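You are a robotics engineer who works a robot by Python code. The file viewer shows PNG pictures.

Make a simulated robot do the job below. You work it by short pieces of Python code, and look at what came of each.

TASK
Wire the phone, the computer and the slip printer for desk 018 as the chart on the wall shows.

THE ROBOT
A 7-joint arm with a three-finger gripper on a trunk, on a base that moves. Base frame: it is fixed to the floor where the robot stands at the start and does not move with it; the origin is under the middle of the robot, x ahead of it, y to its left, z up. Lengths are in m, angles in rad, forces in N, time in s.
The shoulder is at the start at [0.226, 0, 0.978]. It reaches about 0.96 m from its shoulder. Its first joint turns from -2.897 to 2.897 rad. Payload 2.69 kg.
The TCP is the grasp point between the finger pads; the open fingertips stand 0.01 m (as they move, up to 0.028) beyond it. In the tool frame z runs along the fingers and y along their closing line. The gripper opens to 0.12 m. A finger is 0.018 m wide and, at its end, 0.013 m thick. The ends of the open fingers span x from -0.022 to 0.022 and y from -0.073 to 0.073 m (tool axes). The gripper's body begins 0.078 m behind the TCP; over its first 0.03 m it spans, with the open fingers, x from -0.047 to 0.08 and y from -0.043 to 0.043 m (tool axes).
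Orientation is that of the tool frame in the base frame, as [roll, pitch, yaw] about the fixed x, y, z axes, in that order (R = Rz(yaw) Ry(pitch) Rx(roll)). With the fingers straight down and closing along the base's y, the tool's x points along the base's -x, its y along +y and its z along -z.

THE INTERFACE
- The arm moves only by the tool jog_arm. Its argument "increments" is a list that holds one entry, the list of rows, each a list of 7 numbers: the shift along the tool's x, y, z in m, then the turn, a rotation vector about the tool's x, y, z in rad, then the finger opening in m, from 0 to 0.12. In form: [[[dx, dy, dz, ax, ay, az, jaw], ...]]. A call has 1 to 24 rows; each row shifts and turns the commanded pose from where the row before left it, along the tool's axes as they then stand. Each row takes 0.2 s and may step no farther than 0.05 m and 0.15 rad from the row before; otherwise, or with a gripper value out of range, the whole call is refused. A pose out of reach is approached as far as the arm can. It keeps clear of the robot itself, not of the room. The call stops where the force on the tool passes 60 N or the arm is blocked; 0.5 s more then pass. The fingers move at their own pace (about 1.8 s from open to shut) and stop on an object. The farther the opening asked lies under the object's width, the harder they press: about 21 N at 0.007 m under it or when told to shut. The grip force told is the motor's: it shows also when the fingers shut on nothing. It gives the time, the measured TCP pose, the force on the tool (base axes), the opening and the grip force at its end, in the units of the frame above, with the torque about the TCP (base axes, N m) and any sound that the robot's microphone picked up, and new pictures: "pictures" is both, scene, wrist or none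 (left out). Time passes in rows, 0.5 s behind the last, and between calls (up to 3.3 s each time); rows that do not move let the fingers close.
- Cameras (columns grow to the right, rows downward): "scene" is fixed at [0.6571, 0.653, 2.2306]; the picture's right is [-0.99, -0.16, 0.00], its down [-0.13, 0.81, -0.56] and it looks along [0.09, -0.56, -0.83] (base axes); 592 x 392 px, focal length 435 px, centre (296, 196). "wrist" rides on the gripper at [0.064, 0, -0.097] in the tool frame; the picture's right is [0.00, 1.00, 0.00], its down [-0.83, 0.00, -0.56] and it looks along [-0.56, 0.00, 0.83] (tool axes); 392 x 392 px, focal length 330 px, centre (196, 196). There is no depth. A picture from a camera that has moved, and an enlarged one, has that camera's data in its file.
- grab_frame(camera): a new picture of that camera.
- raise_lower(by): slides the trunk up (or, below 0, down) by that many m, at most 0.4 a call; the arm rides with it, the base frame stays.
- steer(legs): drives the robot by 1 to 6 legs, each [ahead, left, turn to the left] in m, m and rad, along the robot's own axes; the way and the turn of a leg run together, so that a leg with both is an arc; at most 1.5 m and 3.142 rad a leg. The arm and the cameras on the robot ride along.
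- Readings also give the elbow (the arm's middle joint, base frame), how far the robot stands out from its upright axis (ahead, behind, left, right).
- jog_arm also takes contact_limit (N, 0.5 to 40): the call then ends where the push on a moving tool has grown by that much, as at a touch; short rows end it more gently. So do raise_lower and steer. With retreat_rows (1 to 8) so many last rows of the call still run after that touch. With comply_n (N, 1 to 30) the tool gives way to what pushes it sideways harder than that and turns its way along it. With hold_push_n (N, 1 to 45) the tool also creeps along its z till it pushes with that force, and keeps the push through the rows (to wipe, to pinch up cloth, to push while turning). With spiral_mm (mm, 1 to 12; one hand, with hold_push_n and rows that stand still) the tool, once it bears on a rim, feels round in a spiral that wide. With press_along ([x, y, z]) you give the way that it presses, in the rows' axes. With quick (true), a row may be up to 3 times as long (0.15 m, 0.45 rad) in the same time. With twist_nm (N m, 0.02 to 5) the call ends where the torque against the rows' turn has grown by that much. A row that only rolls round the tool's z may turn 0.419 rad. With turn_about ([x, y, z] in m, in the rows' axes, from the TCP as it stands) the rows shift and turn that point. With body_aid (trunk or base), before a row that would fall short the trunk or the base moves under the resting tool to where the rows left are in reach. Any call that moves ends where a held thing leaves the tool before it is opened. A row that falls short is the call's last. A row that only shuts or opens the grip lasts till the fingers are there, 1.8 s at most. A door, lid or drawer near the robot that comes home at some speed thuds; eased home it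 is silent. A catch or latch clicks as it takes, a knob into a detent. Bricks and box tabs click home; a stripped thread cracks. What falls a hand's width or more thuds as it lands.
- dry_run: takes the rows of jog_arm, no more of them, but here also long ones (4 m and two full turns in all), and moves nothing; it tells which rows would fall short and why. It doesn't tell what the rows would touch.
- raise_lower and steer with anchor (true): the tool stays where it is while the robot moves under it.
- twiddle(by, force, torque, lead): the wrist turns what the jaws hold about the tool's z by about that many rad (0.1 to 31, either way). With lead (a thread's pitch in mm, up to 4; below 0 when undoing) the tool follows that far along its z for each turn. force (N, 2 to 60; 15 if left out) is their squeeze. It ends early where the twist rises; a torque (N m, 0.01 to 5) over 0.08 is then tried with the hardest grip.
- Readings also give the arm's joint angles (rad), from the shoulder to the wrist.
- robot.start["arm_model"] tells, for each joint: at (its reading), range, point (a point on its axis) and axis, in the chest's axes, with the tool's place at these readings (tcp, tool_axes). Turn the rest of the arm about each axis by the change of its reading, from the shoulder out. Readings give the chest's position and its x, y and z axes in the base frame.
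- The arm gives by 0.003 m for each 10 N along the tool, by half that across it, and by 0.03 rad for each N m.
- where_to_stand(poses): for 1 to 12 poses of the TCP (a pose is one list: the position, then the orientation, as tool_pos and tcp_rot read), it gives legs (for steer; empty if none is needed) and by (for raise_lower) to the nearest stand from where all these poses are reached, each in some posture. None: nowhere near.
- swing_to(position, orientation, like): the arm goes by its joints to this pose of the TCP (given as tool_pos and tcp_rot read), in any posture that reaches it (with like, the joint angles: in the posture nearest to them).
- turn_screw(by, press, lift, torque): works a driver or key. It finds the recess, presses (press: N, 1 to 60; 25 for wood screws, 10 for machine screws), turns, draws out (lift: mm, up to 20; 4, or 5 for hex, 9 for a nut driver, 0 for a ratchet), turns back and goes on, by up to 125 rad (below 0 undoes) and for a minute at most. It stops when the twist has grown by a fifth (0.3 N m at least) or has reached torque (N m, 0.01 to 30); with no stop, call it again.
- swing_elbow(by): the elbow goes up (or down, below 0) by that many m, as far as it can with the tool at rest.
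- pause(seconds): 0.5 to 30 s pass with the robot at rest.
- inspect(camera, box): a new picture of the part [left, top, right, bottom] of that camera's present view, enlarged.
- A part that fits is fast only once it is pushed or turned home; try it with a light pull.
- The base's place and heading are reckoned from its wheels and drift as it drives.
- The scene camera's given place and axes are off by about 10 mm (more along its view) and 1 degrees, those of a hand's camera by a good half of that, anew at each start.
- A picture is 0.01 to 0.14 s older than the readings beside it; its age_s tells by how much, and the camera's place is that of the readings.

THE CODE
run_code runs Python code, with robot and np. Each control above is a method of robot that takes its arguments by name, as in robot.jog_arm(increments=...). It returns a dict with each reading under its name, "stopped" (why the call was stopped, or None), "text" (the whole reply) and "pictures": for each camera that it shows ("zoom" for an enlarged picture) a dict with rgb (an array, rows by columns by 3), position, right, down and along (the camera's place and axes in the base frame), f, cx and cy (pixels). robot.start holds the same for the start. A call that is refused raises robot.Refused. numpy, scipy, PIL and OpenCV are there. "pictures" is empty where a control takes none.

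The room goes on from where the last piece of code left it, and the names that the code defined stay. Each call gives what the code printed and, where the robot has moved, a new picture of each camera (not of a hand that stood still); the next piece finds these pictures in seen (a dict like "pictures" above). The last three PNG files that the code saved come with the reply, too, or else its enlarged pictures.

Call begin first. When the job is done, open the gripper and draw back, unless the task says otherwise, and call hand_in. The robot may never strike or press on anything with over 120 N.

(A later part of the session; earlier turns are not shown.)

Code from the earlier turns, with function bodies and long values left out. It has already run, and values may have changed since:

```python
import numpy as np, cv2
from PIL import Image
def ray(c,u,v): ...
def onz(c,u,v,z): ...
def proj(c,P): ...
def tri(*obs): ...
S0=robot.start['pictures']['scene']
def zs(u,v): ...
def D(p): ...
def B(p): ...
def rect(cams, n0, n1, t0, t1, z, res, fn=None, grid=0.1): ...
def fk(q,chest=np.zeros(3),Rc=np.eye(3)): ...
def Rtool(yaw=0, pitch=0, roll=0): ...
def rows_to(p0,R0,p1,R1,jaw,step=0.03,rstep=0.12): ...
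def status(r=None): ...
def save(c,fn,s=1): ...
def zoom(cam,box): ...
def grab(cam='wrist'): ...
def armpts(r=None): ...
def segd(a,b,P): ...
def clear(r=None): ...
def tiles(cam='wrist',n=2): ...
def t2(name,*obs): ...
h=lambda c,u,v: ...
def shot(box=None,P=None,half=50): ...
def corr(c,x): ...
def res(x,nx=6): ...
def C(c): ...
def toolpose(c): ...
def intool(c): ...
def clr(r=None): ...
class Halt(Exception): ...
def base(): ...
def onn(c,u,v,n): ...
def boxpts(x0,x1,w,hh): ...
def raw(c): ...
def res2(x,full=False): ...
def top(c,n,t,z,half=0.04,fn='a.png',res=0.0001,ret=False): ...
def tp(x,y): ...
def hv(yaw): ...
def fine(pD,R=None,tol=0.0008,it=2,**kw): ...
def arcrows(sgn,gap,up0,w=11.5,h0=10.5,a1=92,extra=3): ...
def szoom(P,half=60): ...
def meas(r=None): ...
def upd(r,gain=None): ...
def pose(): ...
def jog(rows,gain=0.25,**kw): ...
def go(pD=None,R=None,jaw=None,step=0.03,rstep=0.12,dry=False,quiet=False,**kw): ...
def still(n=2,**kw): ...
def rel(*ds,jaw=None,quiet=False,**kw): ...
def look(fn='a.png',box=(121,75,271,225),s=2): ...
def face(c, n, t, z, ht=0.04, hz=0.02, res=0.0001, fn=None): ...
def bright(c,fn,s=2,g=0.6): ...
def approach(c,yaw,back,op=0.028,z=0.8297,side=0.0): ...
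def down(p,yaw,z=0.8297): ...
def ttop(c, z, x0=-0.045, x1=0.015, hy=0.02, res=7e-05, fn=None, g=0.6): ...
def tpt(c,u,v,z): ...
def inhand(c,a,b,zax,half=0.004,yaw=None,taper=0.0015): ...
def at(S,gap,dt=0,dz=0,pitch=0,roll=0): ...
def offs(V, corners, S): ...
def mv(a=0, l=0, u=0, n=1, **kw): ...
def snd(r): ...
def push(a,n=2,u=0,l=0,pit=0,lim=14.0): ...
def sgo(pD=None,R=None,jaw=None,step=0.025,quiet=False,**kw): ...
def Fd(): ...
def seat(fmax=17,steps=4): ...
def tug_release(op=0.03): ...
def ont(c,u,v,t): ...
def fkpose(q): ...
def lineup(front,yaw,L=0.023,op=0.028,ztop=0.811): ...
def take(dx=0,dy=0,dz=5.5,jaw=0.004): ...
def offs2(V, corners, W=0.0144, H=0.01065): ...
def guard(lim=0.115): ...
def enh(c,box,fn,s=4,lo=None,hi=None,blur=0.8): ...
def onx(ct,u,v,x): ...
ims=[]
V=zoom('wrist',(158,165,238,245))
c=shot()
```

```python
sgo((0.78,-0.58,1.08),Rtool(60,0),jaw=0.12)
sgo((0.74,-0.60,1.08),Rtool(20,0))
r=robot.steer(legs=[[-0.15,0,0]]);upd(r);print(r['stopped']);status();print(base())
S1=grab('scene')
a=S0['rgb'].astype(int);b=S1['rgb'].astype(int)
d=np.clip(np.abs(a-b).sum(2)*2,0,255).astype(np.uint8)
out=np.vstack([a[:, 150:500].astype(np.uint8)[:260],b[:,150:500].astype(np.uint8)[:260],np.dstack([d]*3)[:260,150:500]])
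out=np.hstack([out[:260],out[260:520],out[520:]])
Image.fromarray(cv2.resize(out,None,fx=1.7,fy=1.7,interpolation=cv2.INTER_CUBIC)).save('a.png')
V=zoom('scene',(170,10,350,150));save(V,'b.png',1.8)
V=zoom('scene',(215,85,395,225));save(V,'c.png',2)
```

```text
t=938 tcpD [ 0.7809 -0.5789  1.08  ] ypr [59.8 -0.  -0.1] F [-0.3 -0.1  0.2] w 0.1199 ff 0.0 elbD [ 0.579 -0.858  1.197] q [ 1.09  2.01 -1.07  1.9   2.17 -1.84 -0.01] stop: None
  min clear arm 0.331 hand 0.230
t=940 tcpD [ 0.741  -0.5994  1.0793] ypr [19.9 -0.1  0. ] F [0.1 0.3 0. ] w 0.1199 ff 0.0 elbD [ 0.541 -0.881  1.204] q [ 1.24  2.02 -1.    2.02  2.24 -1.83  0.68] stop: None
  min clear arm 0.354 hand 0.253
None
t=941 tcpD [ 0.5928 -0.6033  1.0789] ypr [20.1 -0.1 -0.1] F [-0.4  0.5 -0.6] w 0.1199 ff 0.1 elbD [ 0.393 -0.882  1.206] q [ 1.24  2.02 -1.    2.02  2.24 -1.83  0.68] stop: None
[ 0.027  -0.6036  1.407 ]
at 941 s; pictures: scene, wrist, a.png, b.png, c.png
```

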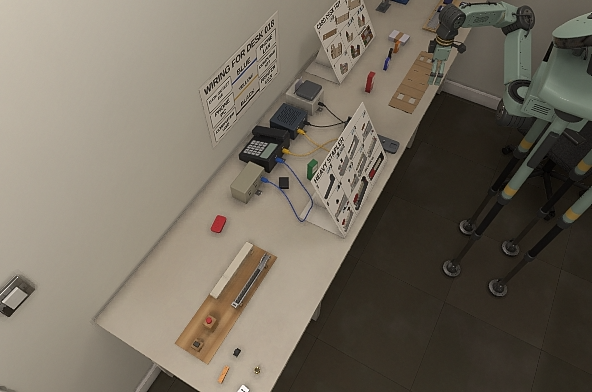

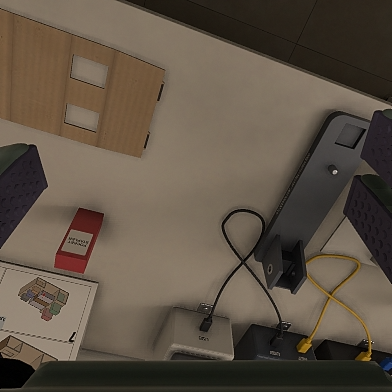

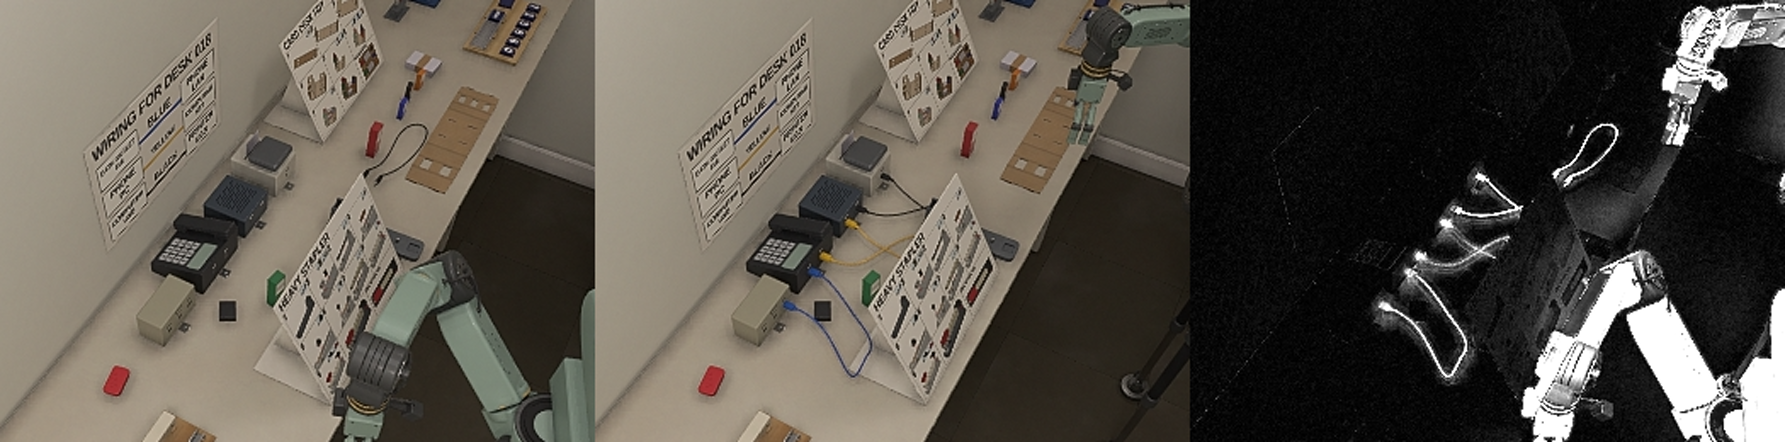

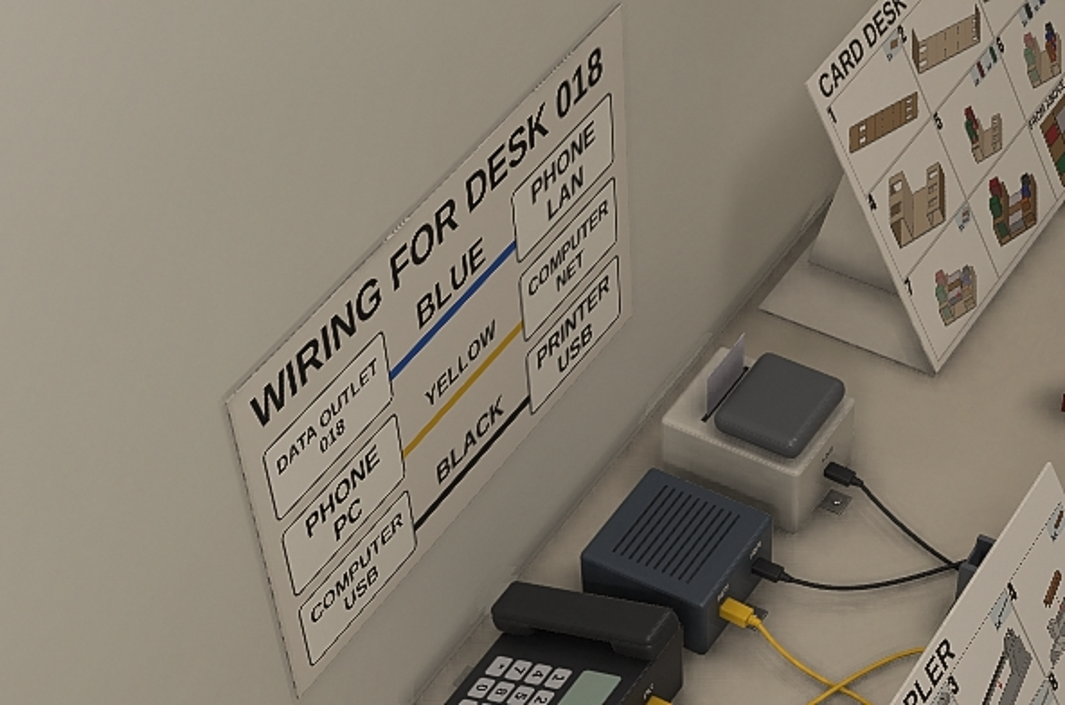

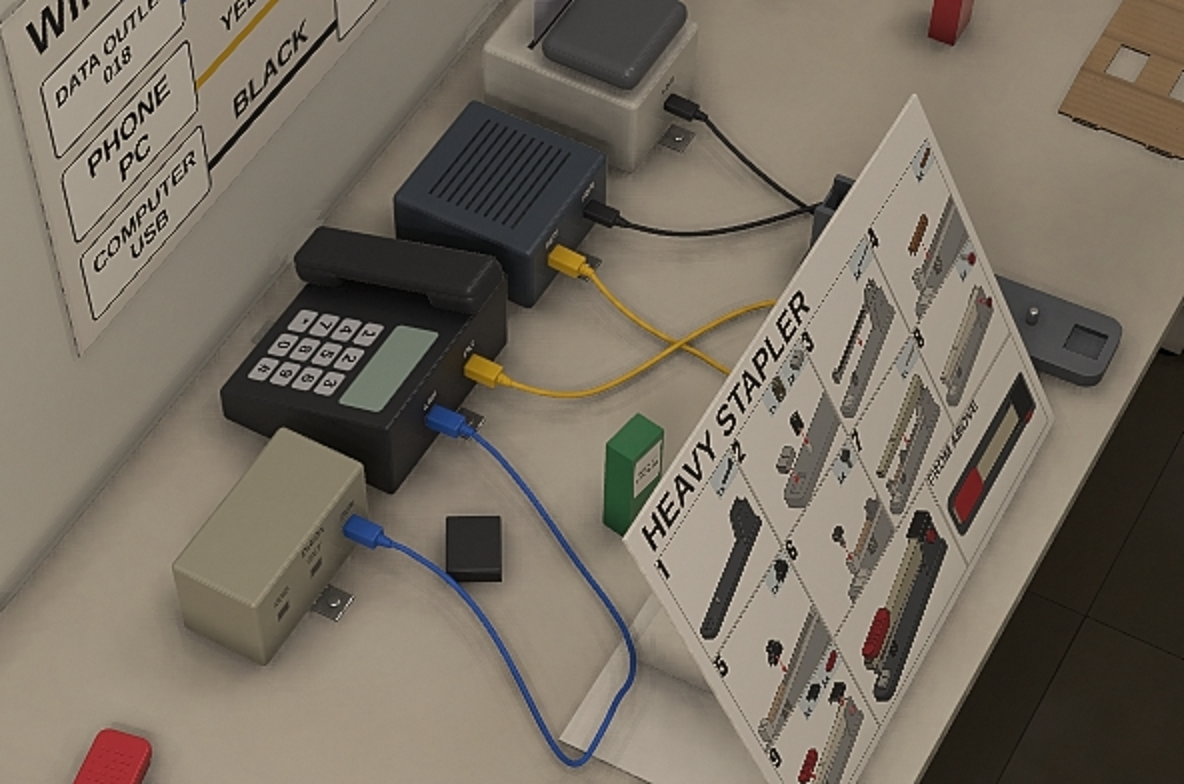

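```python
upd(robot.pause(seconds=3),0)
V=zoom('scene',(232,150,302,200));bright(V,'a.png',2,0.75)
V=zoom('scene',(270,95,350,165));bright(V,'b.png',2,0.75)
```

```text
at 944 s; pictures: scene, wrist, a.png, b.png
```

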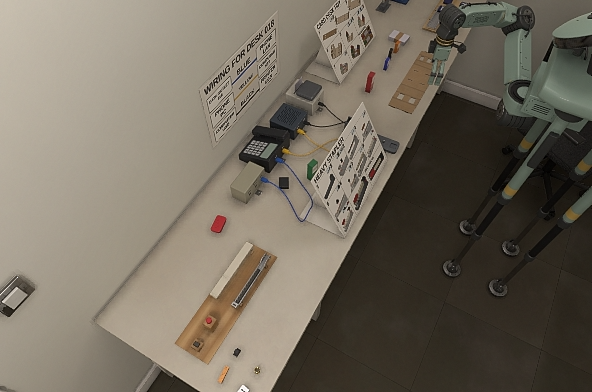

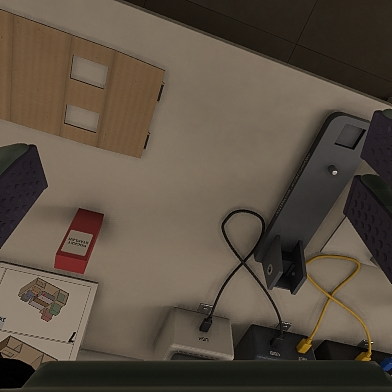

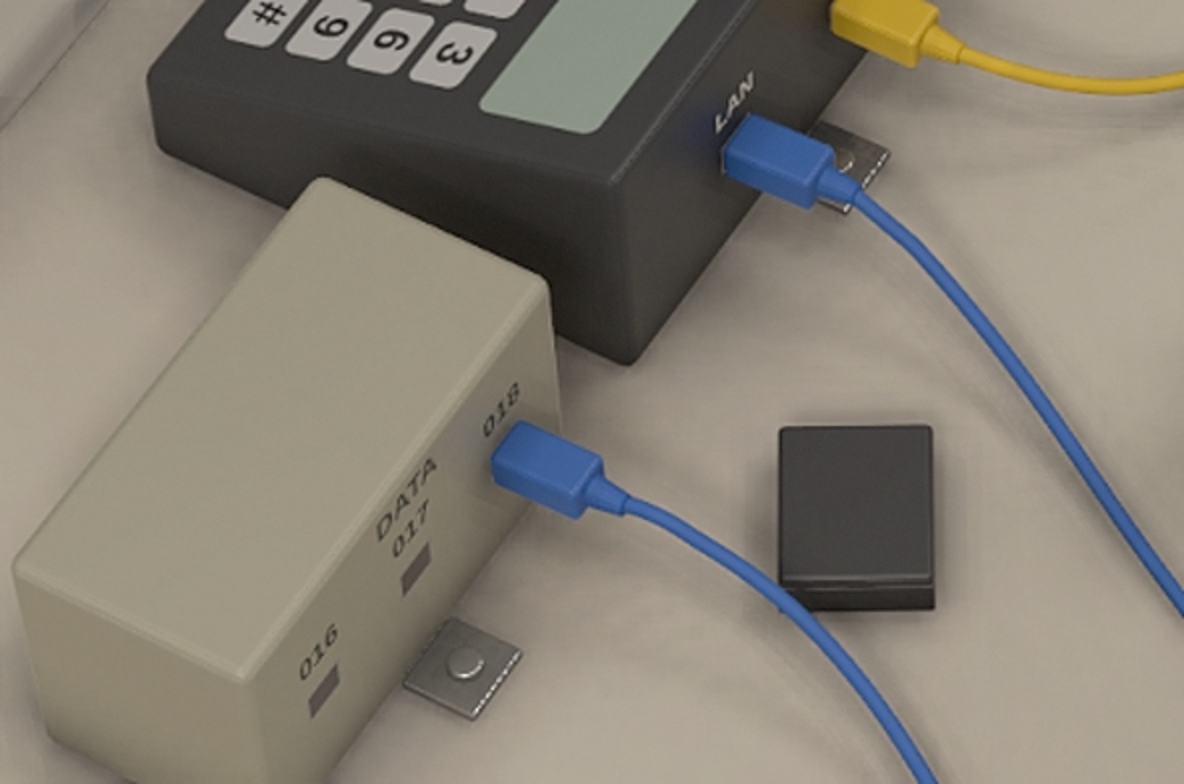

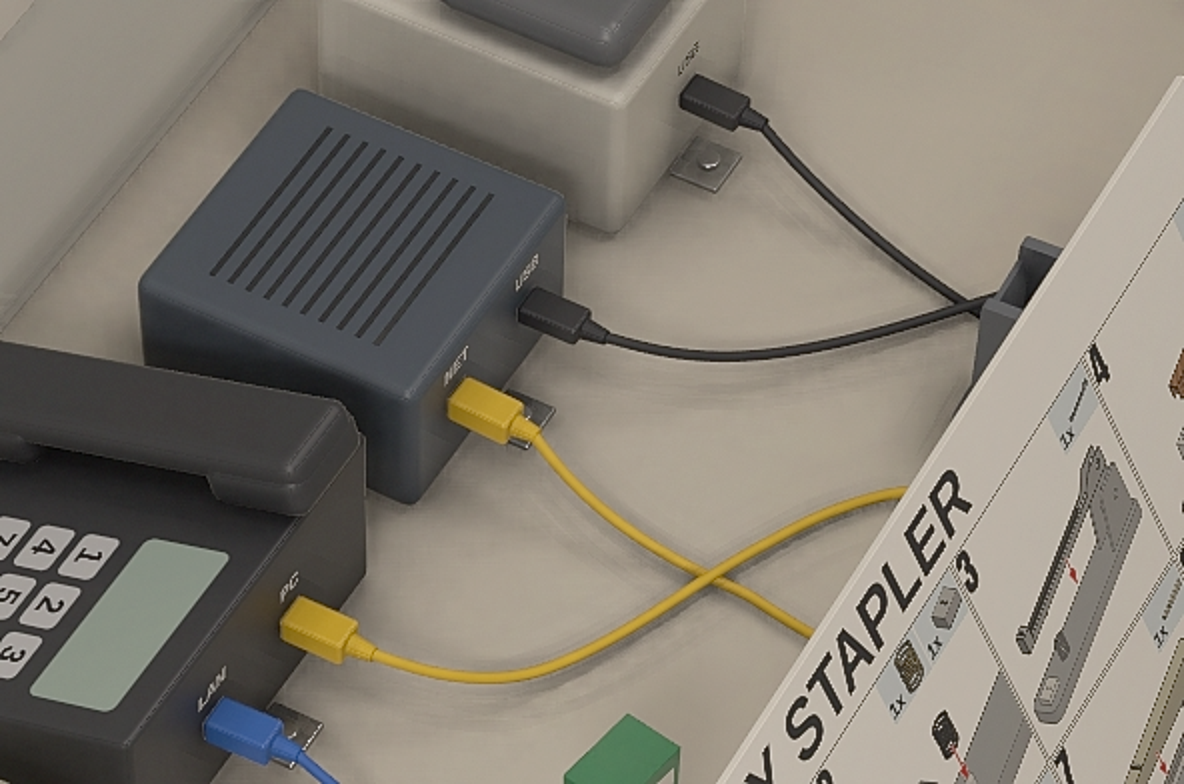

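Request:
hand_in()

```text
Handed in.
```

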